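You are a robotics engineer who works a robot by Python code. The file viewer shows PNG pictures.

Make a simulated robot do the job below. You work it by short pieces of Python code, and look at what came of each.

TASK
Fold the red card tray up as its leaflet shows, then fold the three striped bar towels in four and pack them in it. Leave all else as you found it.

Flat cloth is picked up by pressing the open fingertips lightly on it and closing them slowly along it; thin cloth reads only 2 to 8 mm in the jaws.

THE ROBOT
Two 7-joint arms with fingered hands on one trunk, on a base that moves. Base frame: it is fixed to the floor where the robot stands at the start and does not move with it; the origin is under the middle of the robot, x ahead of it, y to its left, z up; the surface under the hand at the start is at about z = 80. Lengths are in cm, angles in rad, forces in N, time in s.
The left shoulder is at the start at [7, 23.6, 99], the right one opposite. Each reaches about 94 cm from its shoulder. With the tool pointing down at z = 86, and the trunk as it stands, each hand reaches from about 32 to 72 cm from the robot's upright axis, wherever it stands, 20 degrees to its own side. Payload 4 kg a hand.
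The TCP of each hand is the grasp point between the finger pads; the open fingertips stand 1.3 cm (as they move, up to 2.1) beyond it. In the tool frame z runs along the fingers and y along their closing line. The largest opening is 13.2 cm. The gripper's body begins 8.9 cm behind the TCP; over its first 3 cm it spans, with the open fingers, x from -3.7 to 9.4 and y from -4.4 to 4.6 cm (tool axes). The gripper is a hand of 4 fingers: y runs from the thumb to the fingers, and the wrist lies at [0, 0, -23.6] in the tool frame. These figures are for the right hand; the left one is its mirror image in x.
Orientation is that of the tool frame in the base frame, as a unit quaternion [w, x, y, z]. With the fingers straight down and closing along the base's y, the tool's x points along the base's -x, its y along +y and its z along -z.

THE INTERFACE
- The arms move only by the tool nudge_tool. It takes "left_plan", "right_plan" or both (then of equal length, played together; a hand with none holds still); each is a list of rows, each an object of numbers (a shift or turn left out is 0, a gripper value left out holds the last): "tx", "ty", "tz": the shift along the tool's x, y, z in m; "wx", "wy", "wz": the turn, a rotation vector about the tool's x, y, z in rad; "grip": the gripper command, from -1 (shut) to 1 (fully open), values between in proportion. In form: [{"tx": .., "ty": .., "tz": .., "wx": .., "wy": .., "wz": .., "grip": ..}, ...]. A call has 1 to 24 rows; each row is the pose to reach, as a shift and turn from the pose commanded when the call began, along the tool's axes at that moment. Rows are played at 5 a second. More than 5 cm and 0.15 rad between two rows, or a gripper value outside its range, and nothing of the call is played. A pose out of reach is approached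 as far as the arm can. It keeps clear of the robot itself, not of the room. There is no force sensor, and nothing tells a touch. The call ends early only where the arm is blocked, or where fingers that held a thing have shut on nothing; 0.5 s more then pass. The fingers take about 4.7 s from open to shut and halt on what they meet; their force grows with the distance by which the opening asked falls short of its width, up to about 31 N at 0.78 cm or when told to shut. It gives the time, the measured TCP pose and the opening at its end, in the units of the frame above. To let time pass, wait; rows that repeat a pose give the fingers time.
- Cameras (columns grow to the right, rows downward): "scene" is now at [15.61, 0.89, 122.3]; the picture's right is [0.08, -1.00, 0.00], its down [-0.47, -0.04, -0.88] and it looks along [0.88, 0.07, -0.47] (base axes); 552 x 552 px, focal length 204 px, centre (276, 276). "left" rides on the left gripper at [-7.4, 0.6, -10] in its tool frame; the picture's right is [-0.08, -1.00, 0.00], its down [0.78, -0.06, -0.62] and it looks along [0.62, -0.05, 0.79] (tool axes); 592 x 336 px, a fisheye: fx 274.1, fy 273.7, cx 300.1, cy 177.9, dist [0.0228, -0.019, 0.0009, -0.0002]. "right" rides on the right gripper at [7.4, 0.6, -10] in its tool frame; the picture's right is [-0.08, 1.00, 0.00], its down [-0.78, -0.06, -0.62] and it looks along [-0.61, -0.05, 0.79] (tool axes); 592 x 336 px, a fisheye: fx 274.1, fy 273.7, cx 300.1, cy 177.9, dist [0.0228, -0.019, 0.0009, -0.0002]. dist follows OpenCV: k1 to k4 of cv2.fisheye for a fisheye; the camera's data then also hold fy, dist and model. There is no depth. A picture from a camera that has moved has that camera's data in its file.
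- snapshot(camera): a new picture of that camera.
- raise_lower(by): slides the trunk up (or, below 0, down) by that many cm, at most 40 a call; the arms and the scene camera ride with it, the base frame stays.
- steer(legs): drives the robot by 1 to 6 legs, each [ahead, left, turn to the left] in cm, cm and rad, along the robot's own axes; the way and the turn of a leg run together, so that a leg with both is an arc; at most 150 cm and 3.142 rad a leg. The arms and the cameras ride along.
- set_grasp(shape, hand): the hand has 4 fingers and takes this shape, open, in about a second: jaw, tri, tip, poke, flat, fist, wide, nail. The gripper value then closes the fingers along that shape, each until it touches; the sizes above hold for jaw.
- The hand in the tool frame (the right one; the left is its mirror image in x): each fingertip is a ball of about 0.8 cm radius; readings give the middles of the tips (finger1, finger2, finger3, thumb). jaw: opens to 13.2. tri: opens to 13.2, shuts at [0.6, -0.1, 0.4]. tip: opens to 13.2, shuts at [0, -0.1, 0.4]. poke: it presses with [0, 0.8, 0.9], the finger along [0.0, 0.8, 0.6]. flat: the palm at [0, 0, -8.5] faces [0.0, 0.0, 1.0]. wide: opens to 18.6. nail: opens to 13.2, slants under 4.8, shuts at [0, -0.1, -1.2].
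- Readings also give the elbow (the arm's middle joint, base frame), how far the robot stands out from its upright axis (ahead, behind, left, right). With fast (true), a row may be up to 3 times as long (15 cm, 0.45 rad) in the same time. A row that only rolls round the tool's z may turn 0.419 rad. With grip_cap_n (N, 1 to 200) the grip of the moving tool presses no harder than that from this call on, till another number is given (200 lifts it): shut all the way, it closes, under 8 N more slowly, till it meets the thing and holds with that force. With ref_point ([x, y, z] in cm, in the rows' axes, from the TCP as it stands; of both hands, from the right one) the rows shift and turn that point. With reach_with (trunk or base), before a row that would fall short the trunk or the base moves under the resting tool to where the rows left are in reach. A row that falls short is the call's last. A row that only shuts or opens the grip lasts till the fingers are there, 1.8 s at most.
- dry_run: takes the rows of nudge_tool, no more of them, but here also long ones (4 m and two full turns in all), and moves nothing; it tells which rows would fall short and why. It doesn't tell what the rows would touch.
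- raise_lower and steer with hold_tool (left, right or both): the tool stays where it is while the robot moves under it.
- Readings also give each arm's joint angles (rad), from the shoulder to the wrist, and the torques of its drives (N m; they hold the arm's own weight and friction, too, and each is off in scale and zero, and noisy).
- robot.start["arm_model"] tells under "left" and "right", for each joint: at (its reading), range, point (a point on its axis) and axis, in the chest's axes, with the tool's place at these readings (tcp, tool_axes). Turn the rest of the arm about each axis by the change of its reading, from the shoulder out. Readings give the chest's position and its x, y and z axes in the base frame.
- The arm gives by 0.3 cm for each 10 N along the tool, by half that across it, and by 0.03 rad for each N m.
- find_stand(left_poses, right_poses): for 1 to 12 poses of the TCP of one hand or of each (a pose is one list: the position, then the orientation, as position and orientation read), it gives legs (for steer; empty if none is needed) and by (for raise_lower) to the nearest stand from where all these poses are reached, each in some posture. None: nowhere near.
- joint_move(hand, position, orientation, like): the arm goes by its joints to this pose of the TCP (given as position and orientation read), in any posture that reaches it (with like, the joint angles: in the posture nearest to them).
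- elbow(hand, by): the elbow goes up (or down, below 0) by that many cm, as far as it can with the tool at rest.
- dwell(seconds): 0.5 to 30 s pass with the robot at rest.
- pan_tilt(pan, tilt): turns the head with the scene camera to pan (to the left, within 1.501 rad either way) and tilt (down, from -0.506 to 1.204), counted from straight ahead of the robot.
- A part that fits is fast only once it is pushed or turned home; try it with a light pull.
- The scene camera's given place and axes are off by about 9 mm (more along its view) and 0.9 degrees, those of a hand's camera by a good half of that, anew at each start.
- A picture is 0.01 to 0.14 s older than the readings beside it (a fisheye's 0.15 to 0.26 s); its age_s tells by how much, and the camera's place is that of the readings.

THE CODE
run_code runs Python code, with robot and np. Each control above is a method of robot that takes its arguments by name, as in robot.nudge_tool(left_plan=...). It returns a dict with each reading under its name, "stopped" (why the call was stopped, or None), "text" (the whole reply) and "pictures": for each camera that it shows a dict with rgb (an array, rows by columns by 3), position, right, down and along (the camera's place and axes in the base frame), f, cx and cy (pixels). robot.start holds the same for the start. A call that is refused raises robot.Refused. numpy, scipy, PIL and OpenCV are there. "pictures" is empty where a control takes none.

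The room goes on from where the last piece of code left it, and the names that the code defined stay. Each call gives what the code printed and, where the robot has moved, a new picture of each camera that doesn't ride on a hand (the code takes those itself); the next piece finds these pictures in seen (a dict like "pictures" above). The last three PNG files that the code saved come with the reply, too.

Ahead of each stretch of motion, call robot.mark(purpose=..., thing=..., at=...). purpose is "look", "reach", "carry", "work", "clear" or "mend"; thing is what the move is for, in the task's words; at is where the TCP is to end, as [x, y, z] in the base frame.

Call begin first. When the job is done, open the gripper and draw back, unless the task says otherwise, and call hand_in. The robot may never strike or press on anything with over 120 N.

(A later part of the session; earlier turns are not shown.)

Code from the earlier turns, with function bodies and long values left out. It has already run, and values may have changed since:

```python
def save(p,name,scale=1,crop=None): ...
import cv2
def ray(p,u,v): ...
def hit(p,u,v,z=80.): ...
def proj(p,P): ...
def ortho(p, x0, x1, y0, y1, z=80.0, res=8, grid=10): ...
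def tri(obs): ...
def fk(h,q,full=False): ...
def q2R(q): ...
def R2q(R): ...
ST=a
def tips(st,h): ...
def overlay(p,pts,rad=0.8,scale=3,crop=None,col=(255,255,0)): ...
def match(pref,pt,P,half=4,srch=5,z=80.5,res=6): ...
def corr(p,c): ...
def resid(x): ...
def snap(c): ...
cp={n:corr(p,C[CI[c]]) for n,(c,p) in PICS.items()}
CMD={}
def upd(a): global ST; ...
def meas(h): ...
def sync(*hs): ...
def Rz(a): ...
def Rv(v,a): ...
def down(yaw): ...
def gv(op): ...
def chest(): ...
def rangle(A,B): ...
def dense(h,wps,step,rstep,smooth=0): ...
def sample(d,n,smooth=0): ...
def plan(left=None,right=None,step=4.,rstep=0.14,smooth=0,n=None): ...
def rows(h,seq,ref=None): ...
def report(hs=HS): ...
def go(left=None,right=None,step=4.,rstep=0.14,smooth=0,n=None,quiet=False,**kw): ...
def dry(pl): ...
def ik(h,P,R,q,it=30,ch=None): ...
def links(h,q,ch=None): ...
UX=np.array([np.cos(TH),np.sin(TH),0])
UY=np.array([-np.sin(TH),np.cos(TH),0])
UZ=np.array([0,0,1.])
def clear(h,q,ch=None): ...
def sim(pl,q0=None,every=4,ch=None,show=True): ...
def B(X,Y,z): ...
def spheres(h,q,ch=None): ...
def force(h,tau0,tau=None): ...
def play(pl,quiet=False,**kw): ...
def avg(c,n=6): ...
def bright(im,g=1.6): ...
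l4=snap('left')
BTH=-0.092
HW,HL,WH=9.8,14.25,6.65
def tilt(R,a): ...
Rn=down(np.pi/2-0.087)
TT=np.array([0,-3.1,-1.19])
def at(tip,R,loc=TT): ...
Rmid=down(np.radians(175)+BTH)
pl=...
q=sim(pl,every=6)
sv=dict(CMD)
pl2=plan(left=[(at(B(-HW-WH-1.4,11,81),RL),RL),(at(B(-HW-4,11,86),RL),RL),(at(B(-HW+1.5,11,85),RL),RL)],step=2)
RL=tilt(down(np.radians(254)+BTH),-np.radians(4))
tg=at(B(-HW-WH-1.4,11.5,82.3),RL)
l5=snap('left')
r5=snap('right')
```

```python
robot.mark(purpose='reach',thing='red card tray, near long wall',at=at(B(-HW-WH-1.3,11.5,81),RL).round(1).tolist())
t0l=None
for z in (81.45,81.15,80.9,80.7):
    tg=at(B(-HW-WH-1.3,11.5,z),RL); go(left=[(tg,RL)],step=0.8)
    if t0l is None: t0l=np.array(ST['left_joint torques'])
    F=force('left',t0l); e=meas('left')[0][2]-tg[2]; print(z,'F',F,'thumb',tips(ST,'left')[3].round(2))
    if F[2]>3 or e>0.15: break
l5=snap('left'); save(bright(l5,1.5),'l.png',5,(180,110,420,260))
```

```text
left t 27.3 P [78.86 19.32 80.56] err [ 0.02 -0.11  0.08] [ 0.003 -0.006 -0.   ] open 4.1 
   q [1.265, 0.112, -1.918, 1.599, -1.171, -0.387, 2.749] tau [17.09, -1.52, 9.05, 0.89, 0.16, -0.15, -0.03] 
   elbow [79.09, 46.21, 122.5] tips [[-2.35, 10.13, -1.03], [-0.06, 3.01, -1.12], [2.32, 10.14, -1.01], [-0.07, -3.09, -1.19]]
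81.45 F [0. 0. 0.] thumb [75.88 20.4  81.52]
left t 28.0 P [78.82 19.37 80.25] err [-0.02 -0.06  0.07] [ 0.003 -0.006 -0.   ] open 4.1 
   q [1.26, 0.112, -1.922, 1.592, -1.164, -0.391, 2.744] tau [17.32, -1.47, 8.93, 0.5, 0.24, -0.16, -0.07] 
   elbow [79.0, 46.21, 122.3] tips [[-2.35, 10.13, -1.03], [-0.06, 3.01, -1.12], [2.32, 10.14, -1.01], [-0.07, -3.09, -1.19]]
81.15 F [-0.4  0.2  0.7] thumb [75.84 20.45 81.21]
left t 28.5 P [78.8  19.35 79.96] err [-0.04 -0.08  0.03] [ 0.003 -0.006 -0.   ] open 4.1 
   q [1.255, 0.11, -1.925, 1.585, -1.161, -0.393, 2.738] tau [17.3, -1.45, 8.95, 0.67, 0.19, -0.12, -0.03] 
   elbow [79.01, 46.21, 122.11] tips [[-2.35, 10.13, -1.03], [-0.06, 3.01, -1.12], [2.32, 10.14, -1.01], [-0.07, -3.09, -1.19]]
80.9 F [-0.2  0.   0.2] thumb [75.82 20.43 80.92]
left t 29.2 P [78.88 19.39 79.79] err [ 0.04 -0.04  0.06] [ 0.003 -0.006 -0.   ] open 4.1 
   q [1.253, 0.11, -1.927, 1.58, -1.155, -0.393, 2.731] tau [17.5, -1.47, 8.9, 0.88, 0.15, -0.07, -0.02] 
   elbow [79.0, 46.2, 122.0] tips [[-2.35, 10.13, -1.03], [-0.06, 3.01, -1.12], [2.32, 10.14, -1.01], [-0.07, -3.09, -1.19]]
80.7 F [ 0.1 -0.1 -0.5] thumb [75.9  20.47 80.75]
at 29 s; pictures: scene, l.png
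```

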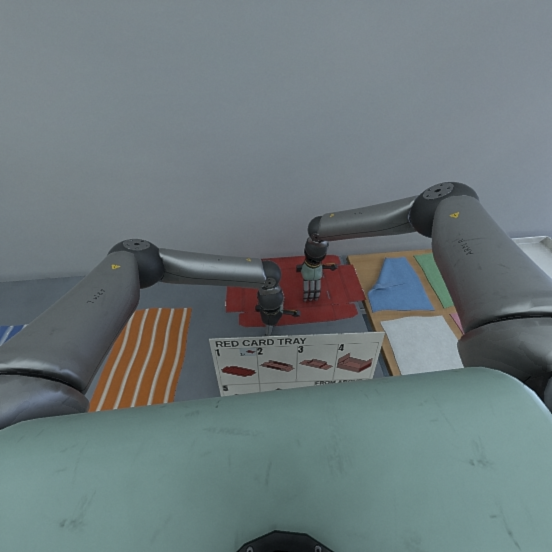

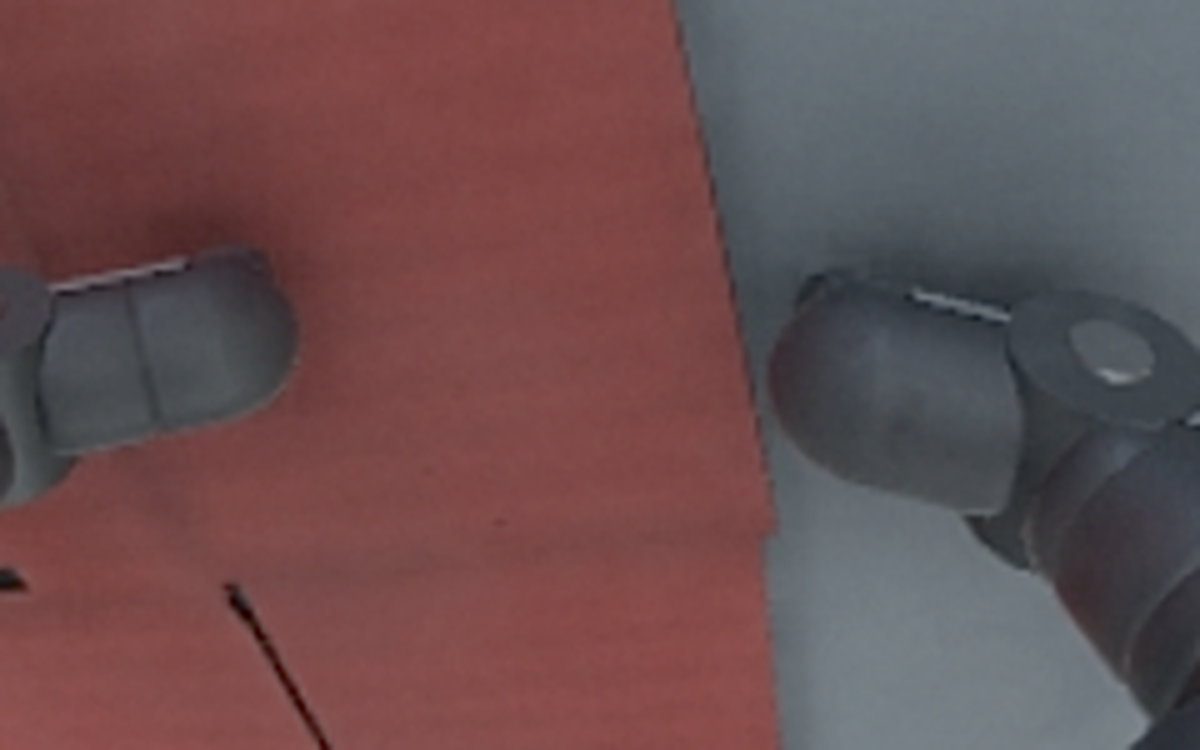

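```python
for z in (80.45,80.25,80.05):
    tg=at(B(-HW-WH-1.3,11.5,z),RL); go(left=[(tg,RL)],step=0.8)
    F=force('left',t0l); e=meas('left')[0][2]-tg[2]; print(z,'F',F,'thumb',tips(ST,'left')[3].round(2))
    if F[2]>2.5 or e>0.15: break
l5=snap('left'); save(bright(l5,1.5),'l.png',5,(180,110,420,260))
```

```text
left t 29.7 P [78.88 19.35 79.71] err [ 0.04 -0.08  0.23] [ 0.004 -0.003 -0.   ] open 4.22 
   q [1.25, 0.108, -1.927, 1.574, -1.155, -0.391, 2.73] tau [15.16, -1.9, 8.14, 0.31, 0.51, 0.04, -0.02] 
   elbow [78.9, 46.11, 121.99] tips [[-2.35, 10.13, -1.03], [-0.06, 3.01, -1.12], [2.32, 10.14, -1.01], [0.05, -3.14, -1.3]]
80.45 F [0.1 1.4 5.8] thumb [75.89 20.56 80.78]
at 30 s; pictures: scene, l.png
```

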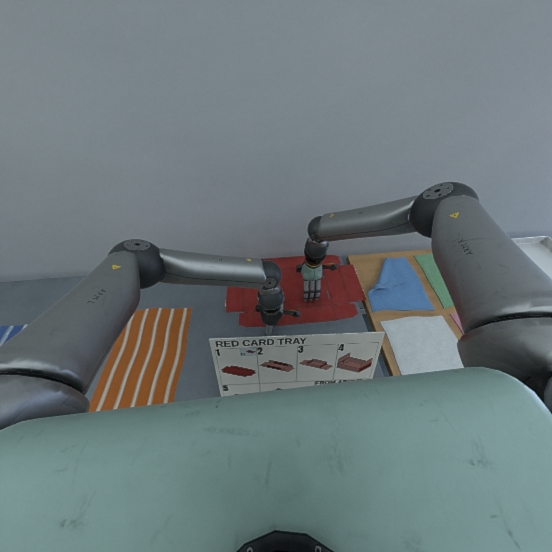

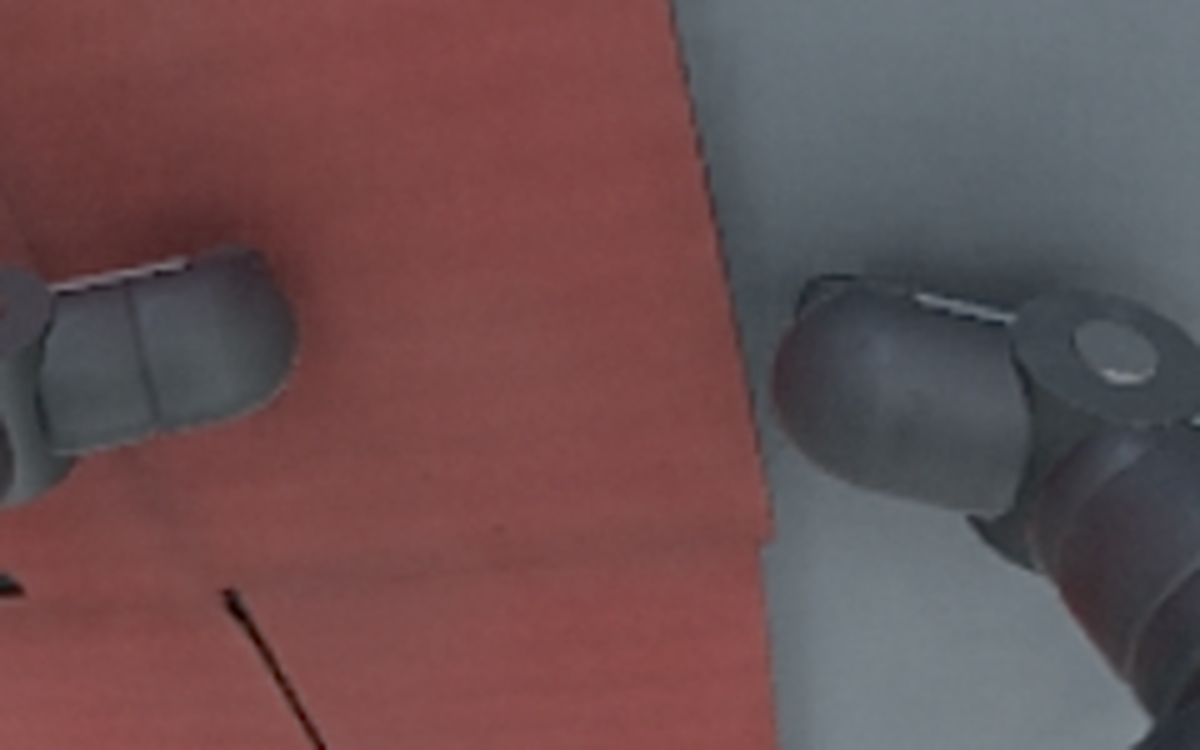

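```python
robot.mark(purpose='work',thing='red card tray, near long wall',at=at(B(-HW-WH,11.5,80.55),RL).round(1).tolist())
go(left=[(at(B(-HW-WH+0.05,11.5,80.55),RL),RL)],step=0.35); print(force('left',t0l),tips(ST,'left')[3].round(2))
l5=snap('left'); save(bright(l5,1.5),'l.png',5,(180,110,420,260)); save(bright(ortho(l5,68,100,5,35,z=80.0,res=24,grid=5),1.4),'a.png')
```

```text
left t 31.0 P [80.05 19.2  79.74] err [-0.13 -0.11  0.16] [ 0.005 -0.    -0.003] open 4.7 
   q [1.255, 0.105, -1.918, 1.536, -1.152, -0.367, 2.695] tau [18.93, -0.65, 9.26, -0.05, 0.8, -1.01, -0.06] 
   elbow [78.99, 46.01, 122.11] tips [[-2.35, 10.13, -1.03], [-0.06, 3.01, -1.12], [2.32, 10.14, -1.01], [0.0, -3.43, -1.15]]
[-3.8  1.7  1.4] [76.79 20.48 80.65]
at 31 s; pictures: scene, l.png, a.png
```

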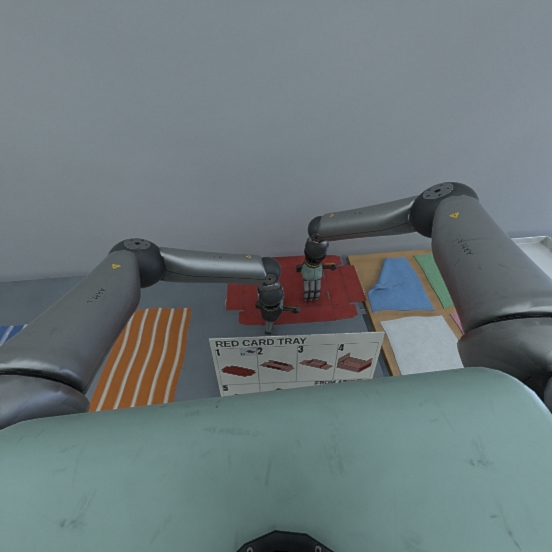

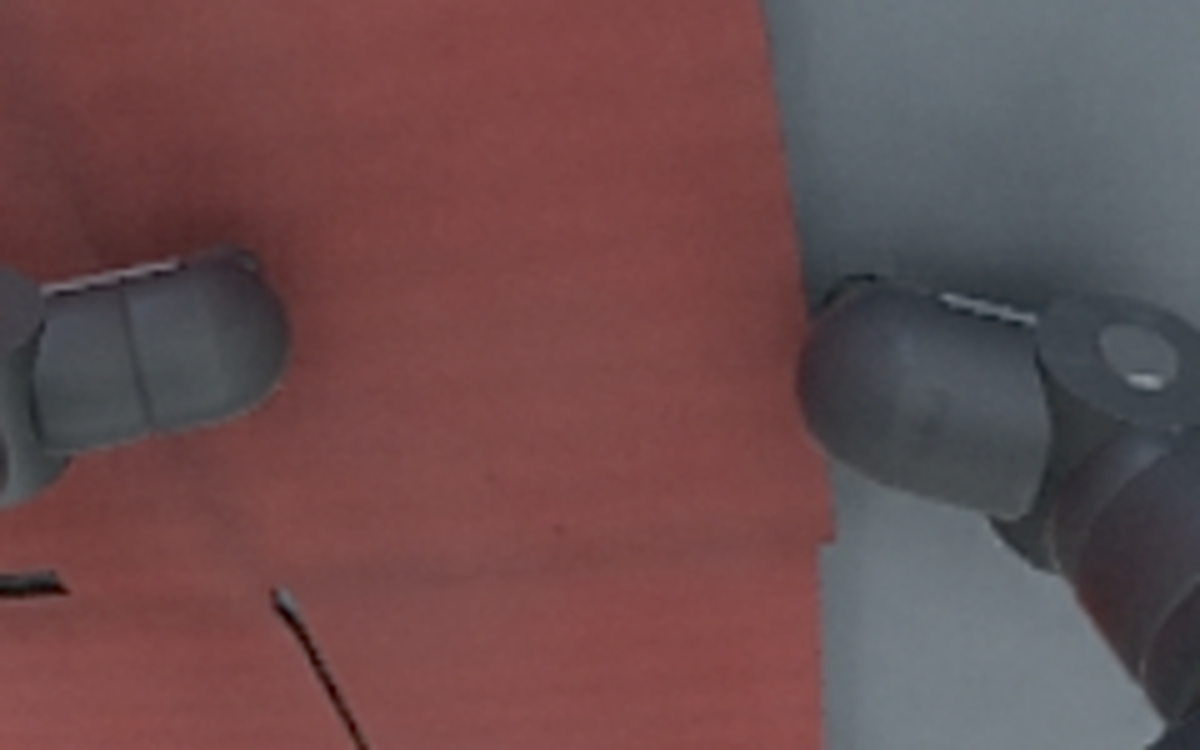

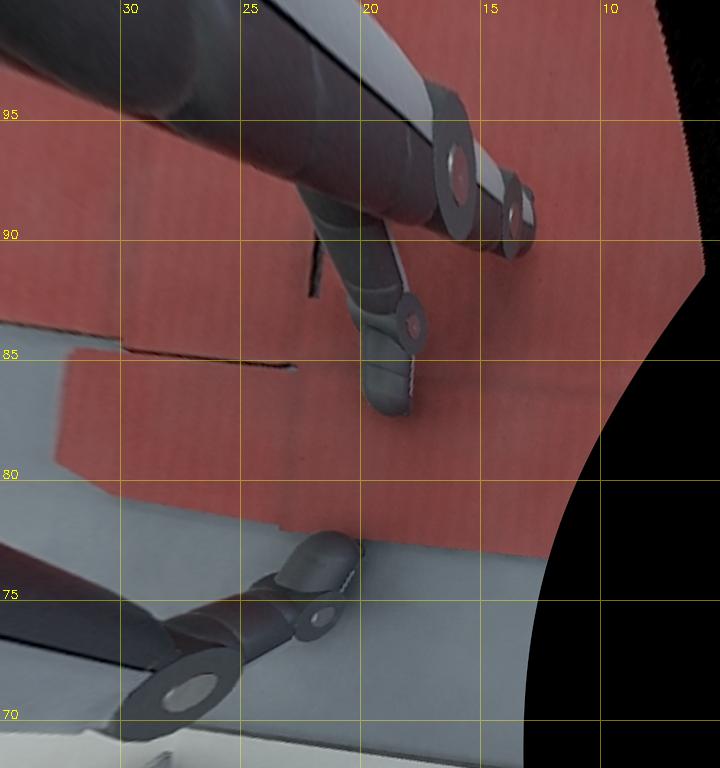

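```python
robot.mark(purpose='work',thing='red card tray, near long wall',at=at(B(-HW-WH+0.2,11.5,81.6),RL).round(1).tolist())
go(left=[(at(B(-HW-WH+0.2,11.5,81.6),RL),RL)],step=0.3); print(force('left',t0l),tips(ST,'left')[3].round(2))
l5=snap('left'); save(bright(l5,1.5),'l.png',5,(180,110,420,260)); save(bright(ortho(l5,68,100,5,35,z=80.0,res=24,grid=5),1.4),'a.png')
```

```text
left t 33.0 P [80.33 19.24 80.67] err [-0.   -0.05  0.04] [ 0.003 -0.006 -0.   ] open 4.28 
   q [1.269, 0.112, -1.906, 1.557, -1.169, -0.368, 2.709] tau [17.65, -1.64, 9.21, 0.44, 0.17, -0.1, -0.04] 
   elbow [79.19, 46.21, 122.62] tips [[-2.35, 10.13, -1.03], [-0.06, 3.01, -1.12], [2.32, 10.14, -1.01], [-0.03, -3.13, -1.23]]
[-0.2 -0.  -0.5] [77.32 20.37 81.67]
at 33 s; pictures: scene, l.png, a.png
```

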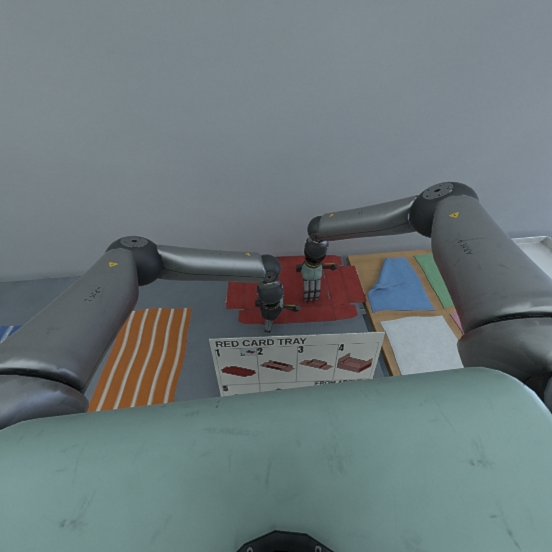

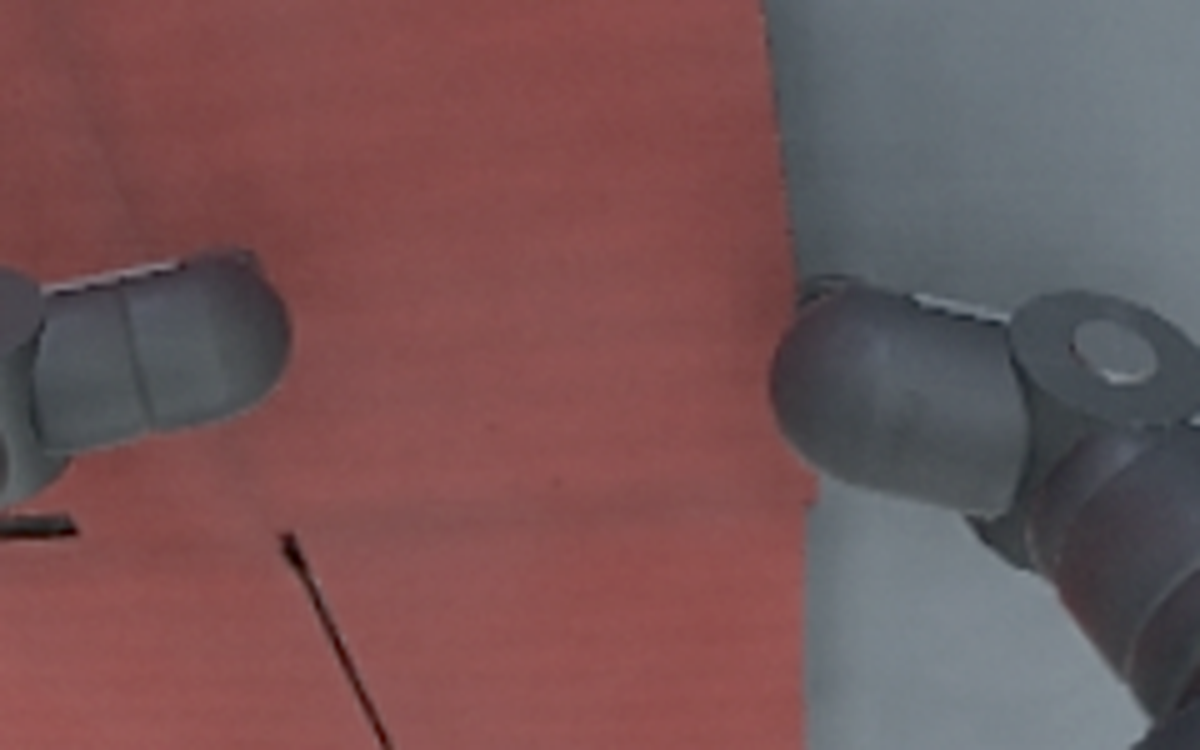

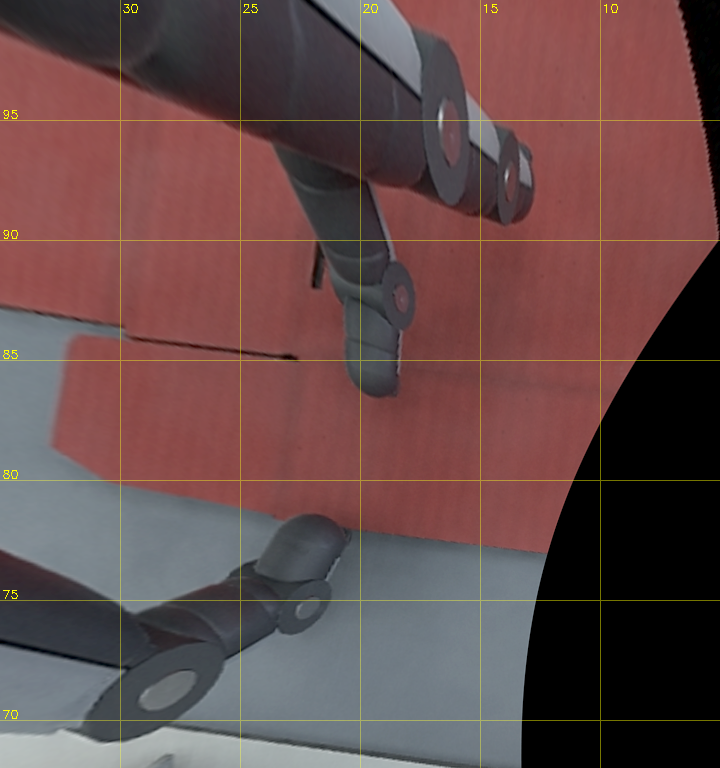

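```python
P,R=meas('left')
def totool(p,u,v,x=0,h='left'):
    P,R=meas(h); o=R.T@(p['position']-P); d=R.T@ray(p,u,v); return (o+d*(x-o[0])/d[0]).round(2)
for nm,(u,v,x) in {'nailtip':(800,300,0),'nail low':(835,275,0),'ballfront':(769,385,0),'ballc':(855,375,0),'joint':(1113,350,-0.95),'f nailtip':(258,262,0),'f ballc':(215,335,0),'f ballfront':(291,340,0)}.items():
    print(nm,totool(l5,180+u/5-.5,110+v/5-.5,x))
p5=snap('scene'); r5=snap('right')
save(ortho(p5,62,116,-32,56,z=80.2,res=12,grid=5),'a.png'); save(bright(l5,2.2),'l.png',14,(325,150,400,220)); save(bright(ortho(r5,72,116,-12,36,z=80.3,res=20,grid=5),1.4),'r.png')
```

```text
nailtip [ 0.  -2.6 -0.1]
nail low [ 0.   -3.04  0.38]
ballfront [ 0.   -2.14 -1.48]
ballc [ 0.   -2.99 -1.27]
joint [-0.95 -5.14 -1.93]
f nailtip [-0.    2.88  0.08]
f ballc [ 0.    3.06 -1.15]
f ballfront [ 0.    2.32 -1.16]
at 33 s; pictures: a.png, l.png, r.png
```

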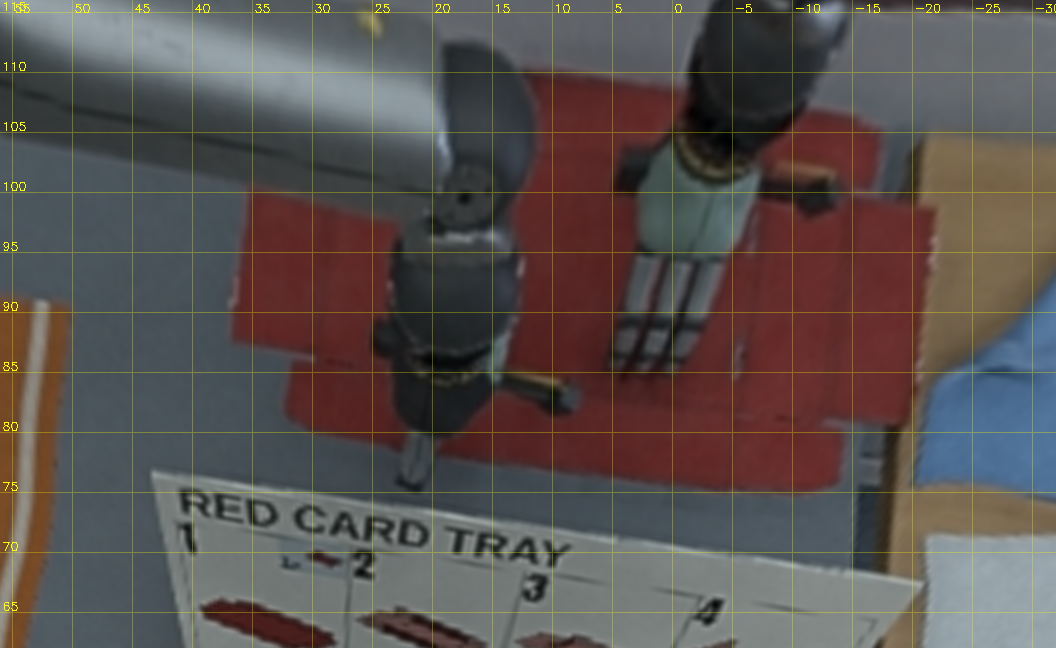

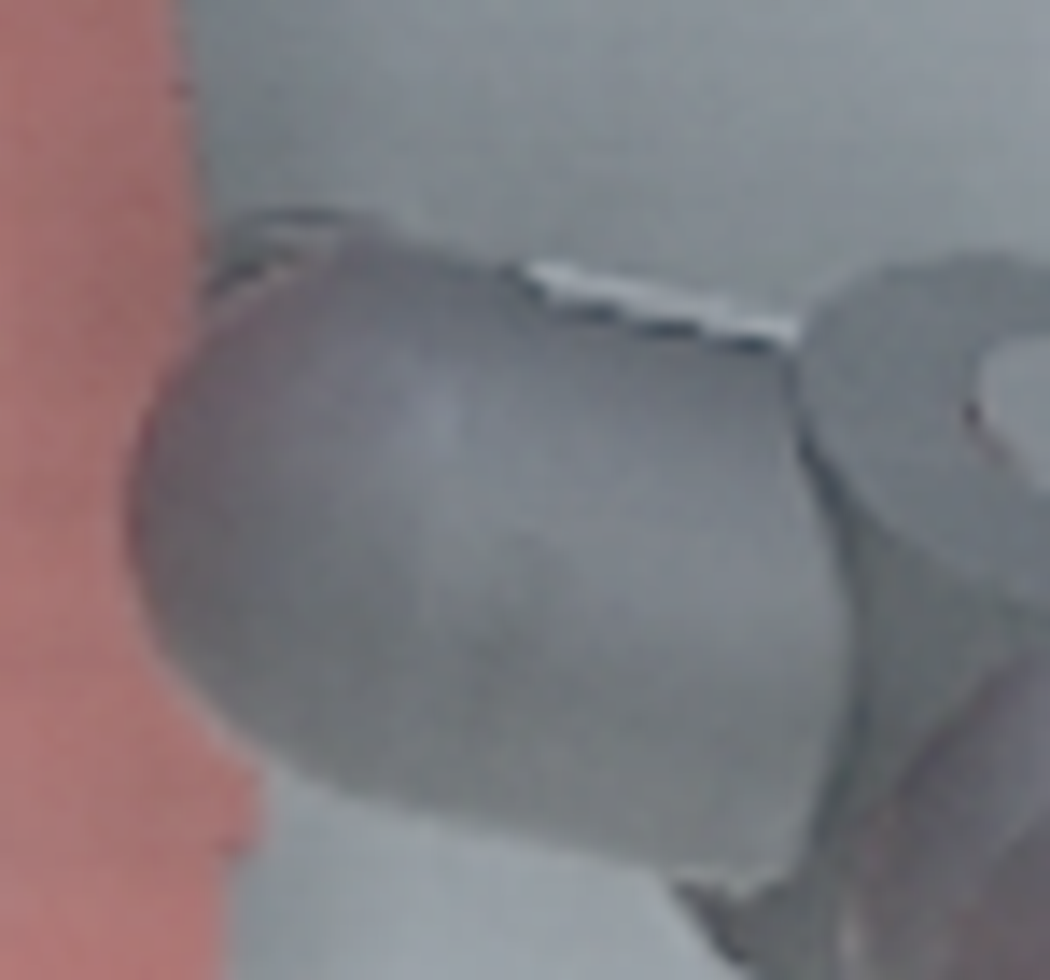

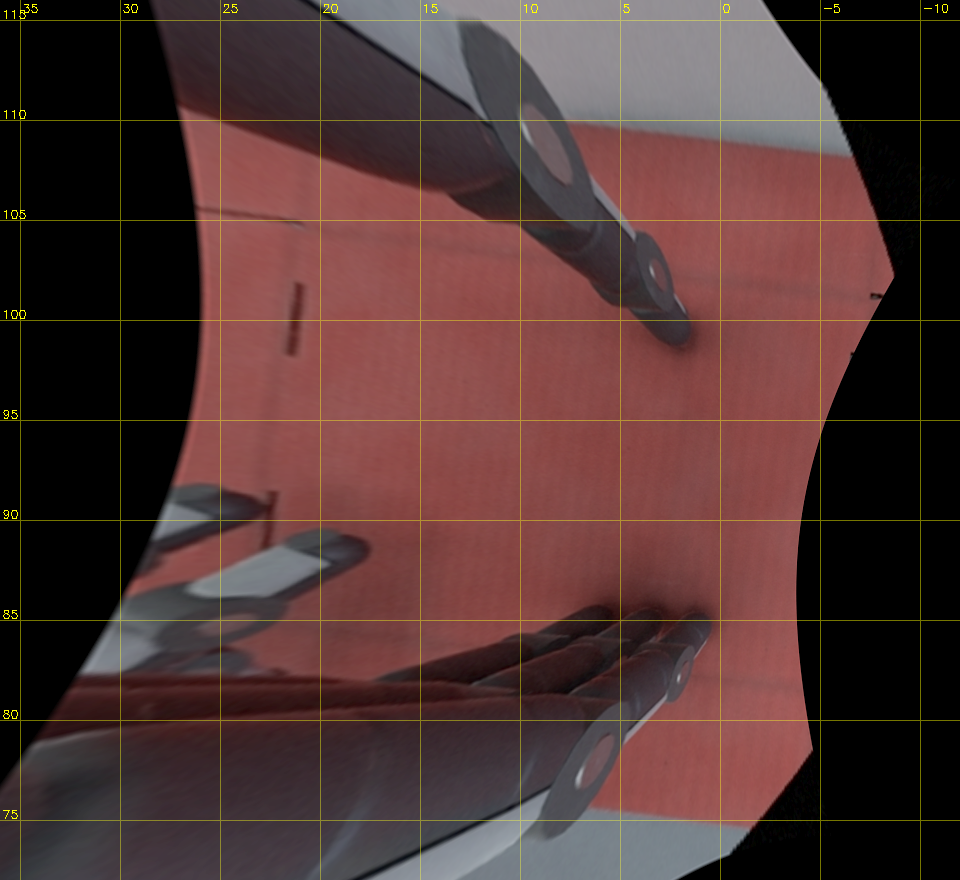

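```python
for n,(u,v) in (('r',(725/2,257/2)),('p1',(678/2,657/2))):
    P=hit(cp[n],u,v,0); print(n,P,P@UX)
def wallimg(p,X,y0=-40,y1=60,z0=84,z1=115,res=3):
    ys=np.arange(y1,y0,-1/res); zs=np.arange(z1,z0,-1/res); Zg,Yg=np.meshgrid(zs,ys,indexing='ij')
    P=UX*X+Yg[...,None]*UY+Zg[...,None]*UZ
    uv=proj(p,P).astype(np.float32); im=cv2.remap(np.ascontiguousarray(p['rgb']),uv[...,0],uv[...,1],cv2.INTER_LINEAR).astype(np.float32).mean(-1)
    return im
def bp(im): return cv2.GaussianBlur(im,(0,0),2.5)-cv2.GaussianBlur(im,(0,0),9)
for X in np.arange(106,122,1.):
    A=bp(wallimg(cp['r2'],X,-12,22,88,112))[15:-15,15:-15]; Bq=bp(wallimg(cp['p2'],X,-12,22,88,112))[15:-15,15:-15]
    print(X,round(float(np.corrcoef(A.ravel(),Bq.ravel())[0,1]),2),end='; ')
save(bright(cp['r'],2),'r.png',8,(330,60,400,220))
```

```text
r [107.79202935   0.19349952   0.        ] 107.44921454967
p1 [104.8704804 -34.1899269  -0.       ] 107.21573708181023
106.0 0.16; 107.0 0.13; 108.0 0.07; 109.0 -0.01; 110.0 -0.13; 111.0 -0.18; 112.0 -0.23; 113.0 -0.23; 114.0 -0.23; 115.0 -0.21; 116.0 -0.22; 117.0 -0.24; 118.0 -0.22; 119.0 -0.16; 120.0 -0.08; 121.0 -0.02;
at 33 s; pictures: r.png
```

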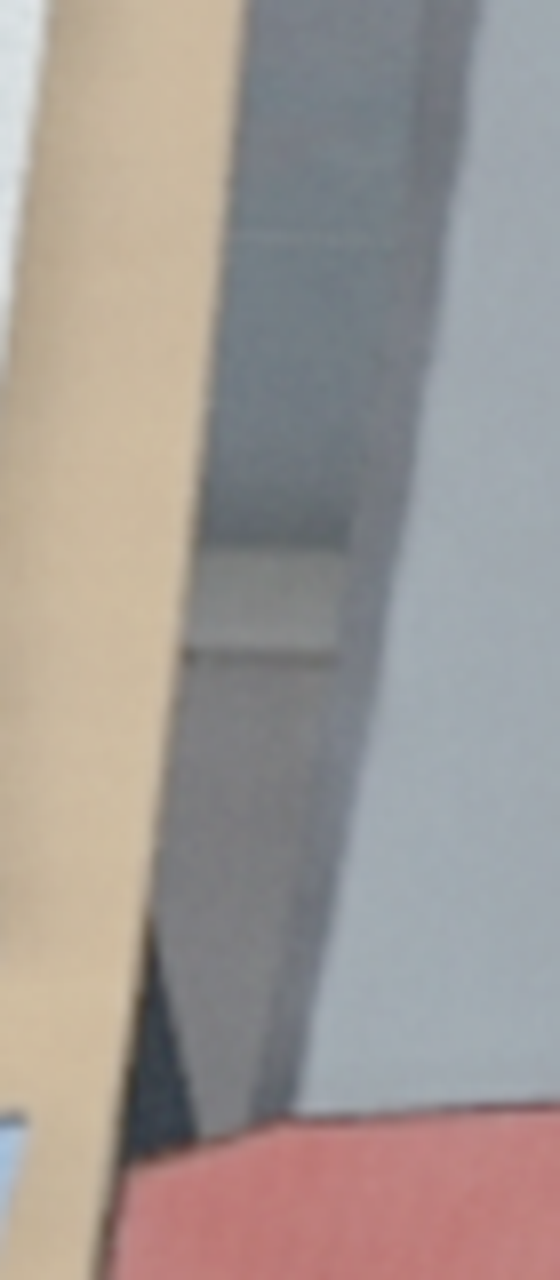

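```python
E=np.array([77.95,20.0,0]); nn=np.array([np.cos(0.11),-np.sin(0.11),0])
def EP(s,z): return at(E+nn*s+[0,0,z],RL)
robot.mark(purpose='mend',thing='red card tray, near long wall',at=EP(0.5,80.4).round(1).tolist())
go(left=[(EP(-1.0,81.0),RL,None,0.6),(EP(-0.95,80.4),RL,None,0.3),(EP(0.45,80.4),RL,None,0.35)]); print(force('left',t0l),tips(ST,'left')[3].round(2))
l5=snap('left'); save(bright(l5,1.8),'l.png',10,(300,130,420,230)); save(bright(ortho(l5,68,100,5,35,z=79.9,res=24,grid=5),1.4),'a.png')
```

```text
left t 35.1 P [80.68 18.66 79.76] err [-0.68 -0.14  0.33] [ 0.006  0.008 -0.   ] open 4.5 
   q [1.26, 0.084, -1.922, 1.489, -1.143, -0.333, 2.672] tau [21.49, 0.67, 8.36, -3.49, 1.01, -3.12, -0.15] 
   elbow [79.01, 45.28, 122.31] tips [[-2.34, 10.24, -1.15], [-0.03, 2.79, -1.17], [2.26, 10.18, -1.1], [0.04, -3.7, -1.21]]
[-12.2   2.    6.4] [77.18 20.06 80.75]
at 35 s; pictures: scene, l.png, a.png
```

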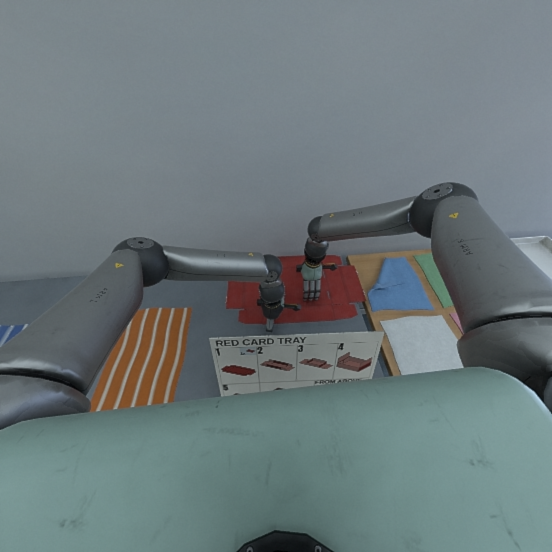

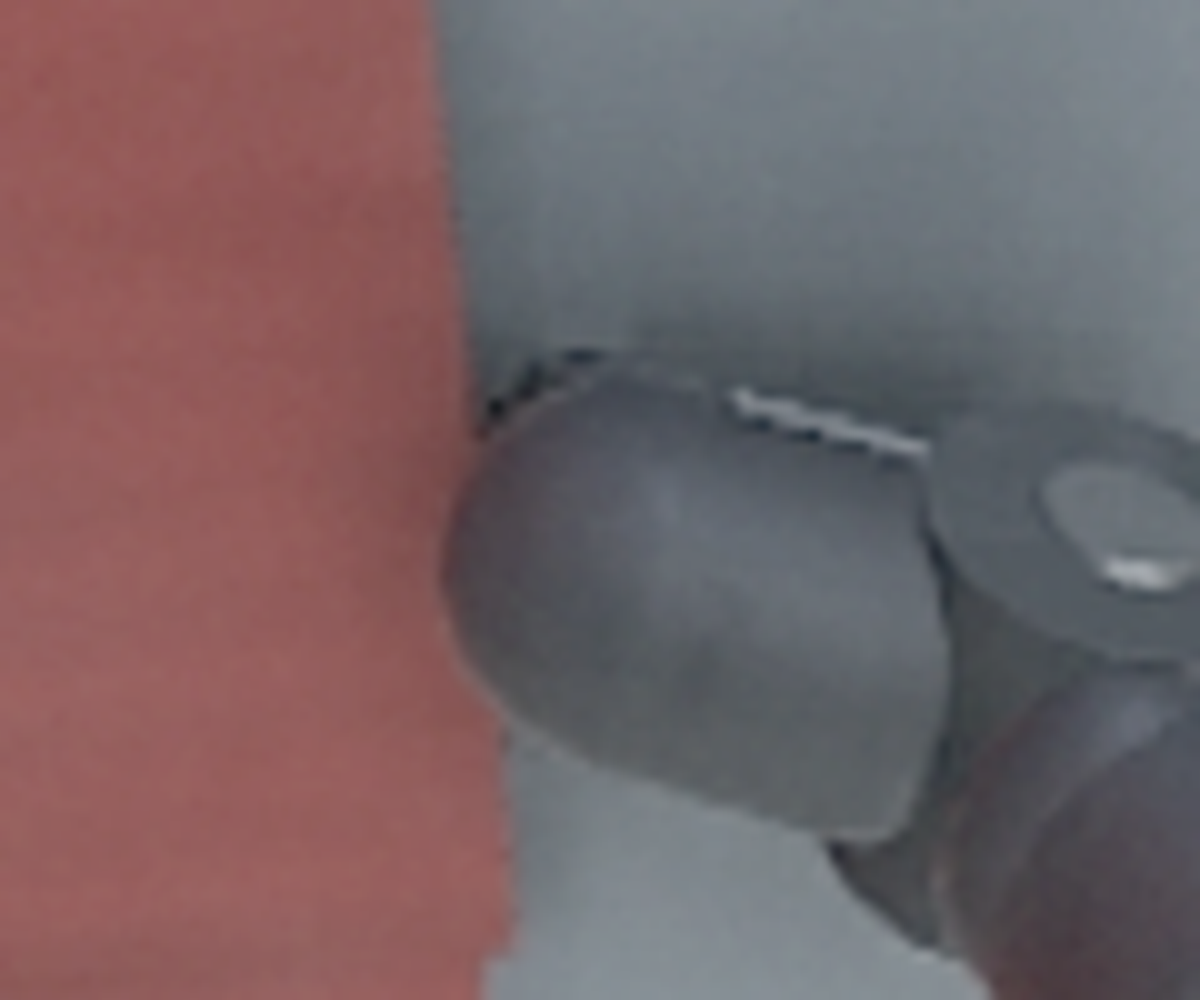

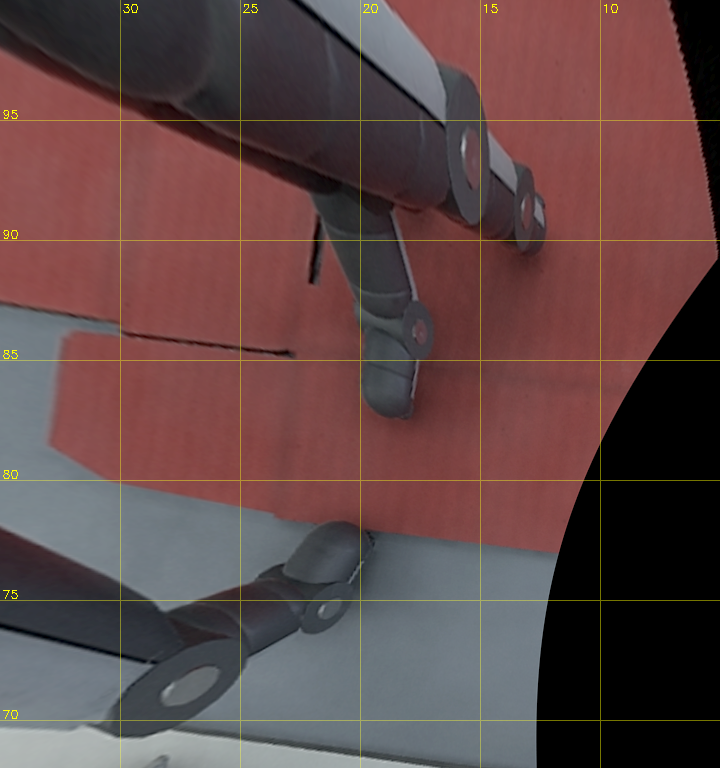

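```python
robot.mark(purpose='work',thing='red card tray, near long wall',at=EP(0.35,81.7).round(1).tolist())
go(left=[(EP(0.35,81.7),RL,None,0.25)]); print(force('left',t0l),tips(ST,'left')[3].round(2))
l5=snap('left'); save(bright(l5,1.8),'l.png',10,(300,130,420,230)); save(bright(ortho(l5,68,100,5,35,z=79.9,res=24,grid=5),1.4),'a.png')
```

```text
left t 36.8 P [80.37 18.8  80.6 ] err [-0.89 -0.01 -0.13] [ 0.004  0.007 -0.   ] open 4.67 
   q [1.271, 0.096, -1.909, 1.529, -1.164, -0.344, 2.698] tau [27.05, 1.47, 12.47, -3.61, 0.92, -4.09, -0.2] 
   elbow [79.19, 45.71, 122.7] tips [[-2.29, 10.29, -1.26], [-0.04, 3.0, -1.13], [2.32, 10.17, -1.27], [-0.01, -3.25, -1.05]]
[-15.3   1.4  -5.9] [77.28 19.99 81.45]
at 37 s; pictures: scene, l.png, a.png
```

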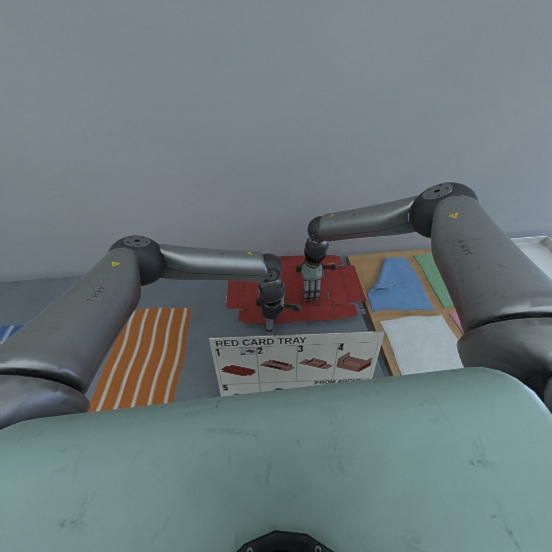

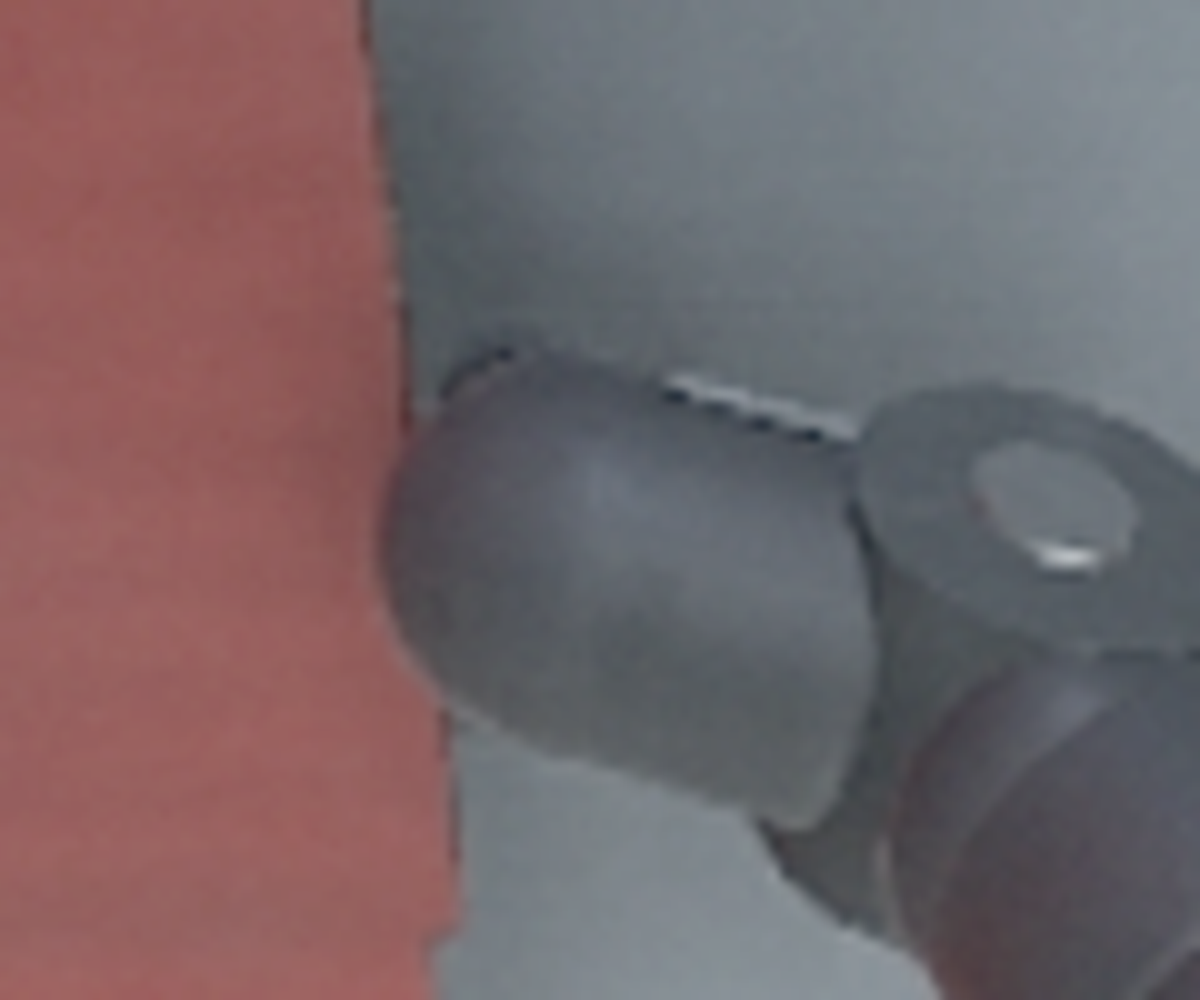

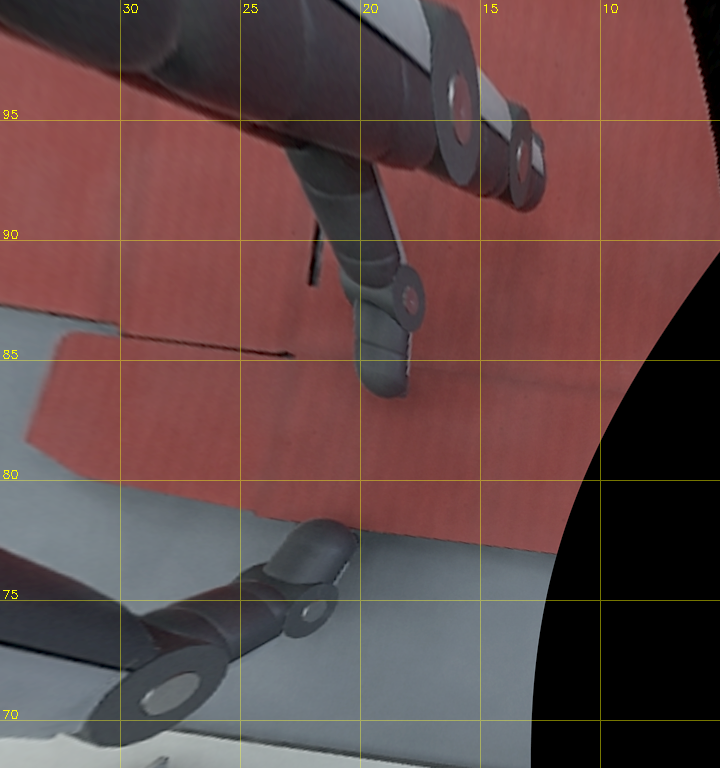

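```python
def arc(phi,pre,lead=0.2):
    f=np.radians(phi)
    return EP(6.65-(6.65-pre)*np.cos(f)-0.65+lead*np.sin(f), 80.05+(6.65-pre)*np.sin(f)+0.7+lead*np.cos(f))
print(arc(7,1.0),CMD['left'][0])
robot.mark(purpose='work',thing='red card tray, near long wall',at=arc(25,0.85).round(1).tolist())
go(left=[(arc(f,p),RL,None,0.4) for f,p in ((12,0.95),(18,0.9),(25,0.85))]); print(force('left',t0l),tips(ST,'left')[3].round(2)); report(['right'])
l5=snap('left'); r5=snap('right'); save(bright(l5,1.8),'l.png',2); save(bright(r5,1.6),'r.png',2)
```

```text
[81.32309717 18.80227601 80.66621487] [81.2570109  18.80957496 80.72914385]
left t 38.2 P [80.73 18.78 82.31] err [-1.    0.02 -0.1 ] [ 0.005  0.01  -0.   ] open 4.67 
   q [1.295, 0.105, -1.883, 1.548, -1.197, -0.323, 2.712] tau [28.32, 2.29, 12.82, -4.59, 1.23, -4.84, -0.19] 
   elbow [79.49, 45.91, 123.59] tips [[-2.29, 10.29, -1.26], [-0.04, 3.0, -1.13], [2.32, 10.17, -1.27], [-0.01, -3.25, -1.05]]
[-18.6   2.4  -5.1] [77.65 19.97 83.17]
right t 38.2 P [91.99  2.4  81.66] err [-0.05 -0.12  0.31] [ 0.001  0.001 -0.002] open 11.88 
   q [1.515, 0.379, -2.222, 1.349, -0.902, 0.087, -0.543] tau [19.67, 0.38, 7.11, 0.07, -0.2, 0.14, -0.01] 
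   elbow [74.6, -12.2, 130.31] tips [[2.24, 6.79, 0.48], [0.03, 6.81, 0.51], [-2.32, 6.96, 0.47], [-0.02, -6.98, 0.28]]
at 38 s; pictures: scene, l.png, r.png
```

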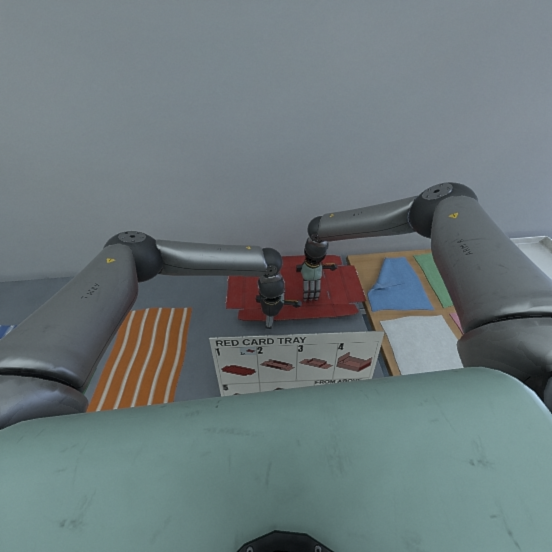

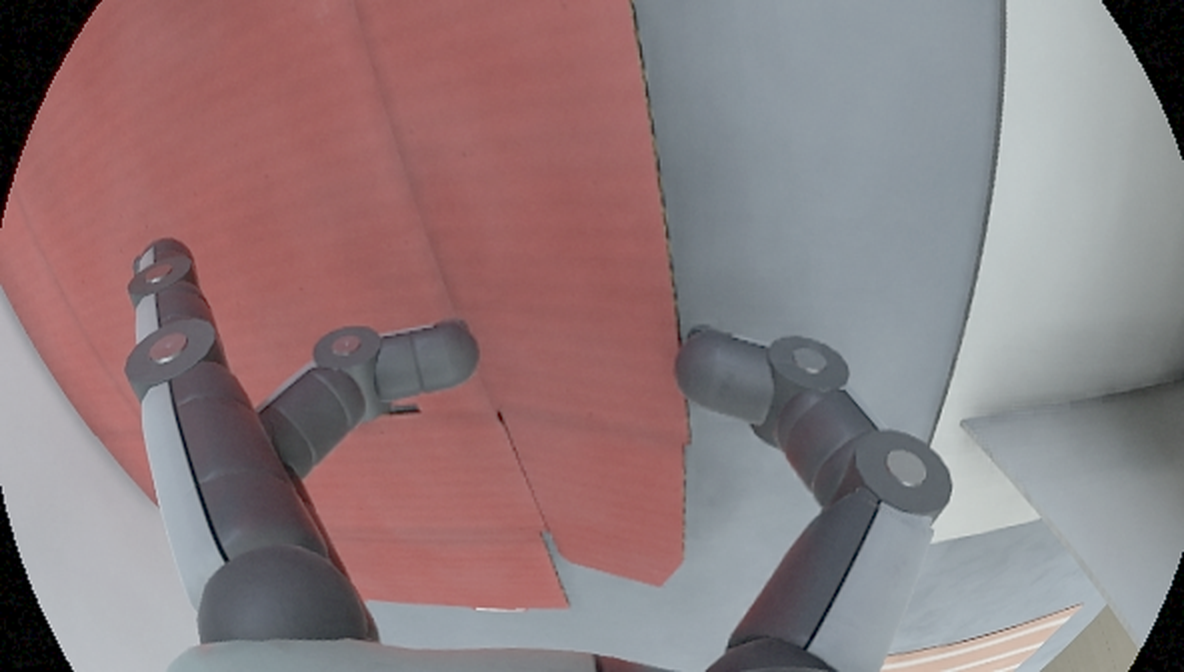

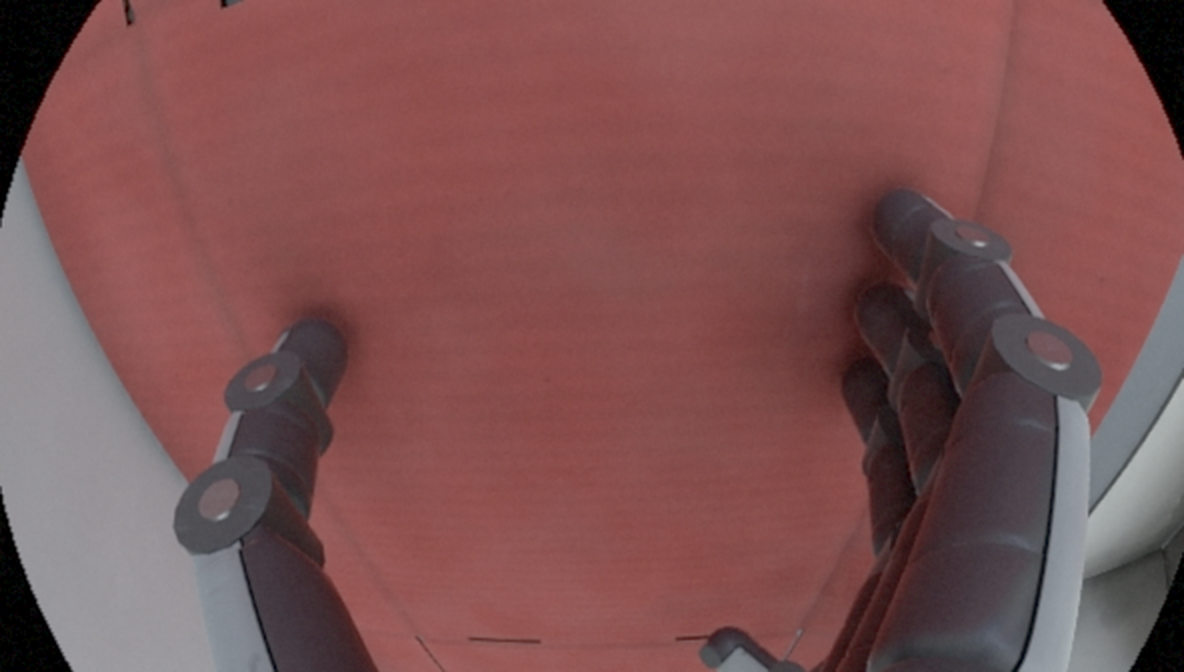

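```python
c0=CMD['left'][0].copy()
def edge(phi,L=6.65): f=np.radians(phi); return nn*L*(1-np.cos(f))+UZ*L*np.sin(f)
wp=[(c0+edge(f)-edge(22)-nn*d,RL,None,0.5) for f,d in ((29,0.08),(36,0.16),(43,0.22),(50,0.28))]
robot.mark(purpose='work',thing='red card tray, near long wall',at=wp[-1][0].round(1).tolist())
go(left=wp); print(force('left',t0l),tips(ST,'left')[3].round(2)); report(['right'])
l5=snap('left'); r5=snap('right'); save(bright(l5,1.8),'l.png',2); save(bright(r5,1.6),'r.png',2)
```

```text
left t 40.1 P [83.29 18.49 85.06] err [-0.04 -0.09  0.05] [ 0.003 -0.001 -0.   ] open 3.91 
   q [1.36, 0.106, -1.862, 1.545, -1.225, -0.271, 2.709] tau [19.17, -0.46, 9.77, 0.15, 0.07, -0.16, -0.02] 
   elbow [80.1, 45.88, 125.8] tips [[-2.29, 10.29, -1.26], [-0.04, 3.0, -1.13], [2.32, 10.17, -1.27], [-0.07, -2.8, -1.3]]
[-0.8 -0.7 -3.4] [80.58 19.47 86.16]
right t 40.1 P [92.1   2.41 81.65] err [ 0.06 -0.11  0.3 ] [0.    0.003 0.001] open 12.06 
   q [1.52, 0.382, -2.22, 1.36, -0.906, 0.082, -0.539] tau [19.79, 1.54, 6.8, 0.11, 0.09, -0.22, 0.1] 
   elbow [74.61, -12.29, 130.28] tips [[2.29, 6.84, 0.53], [0.1, 6.86, 0.48], [-2.32, 6.96, 0.47], [0.0, -6.97, 0.46]]
at 40 s; pictures: scene, l.png, r.png
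```

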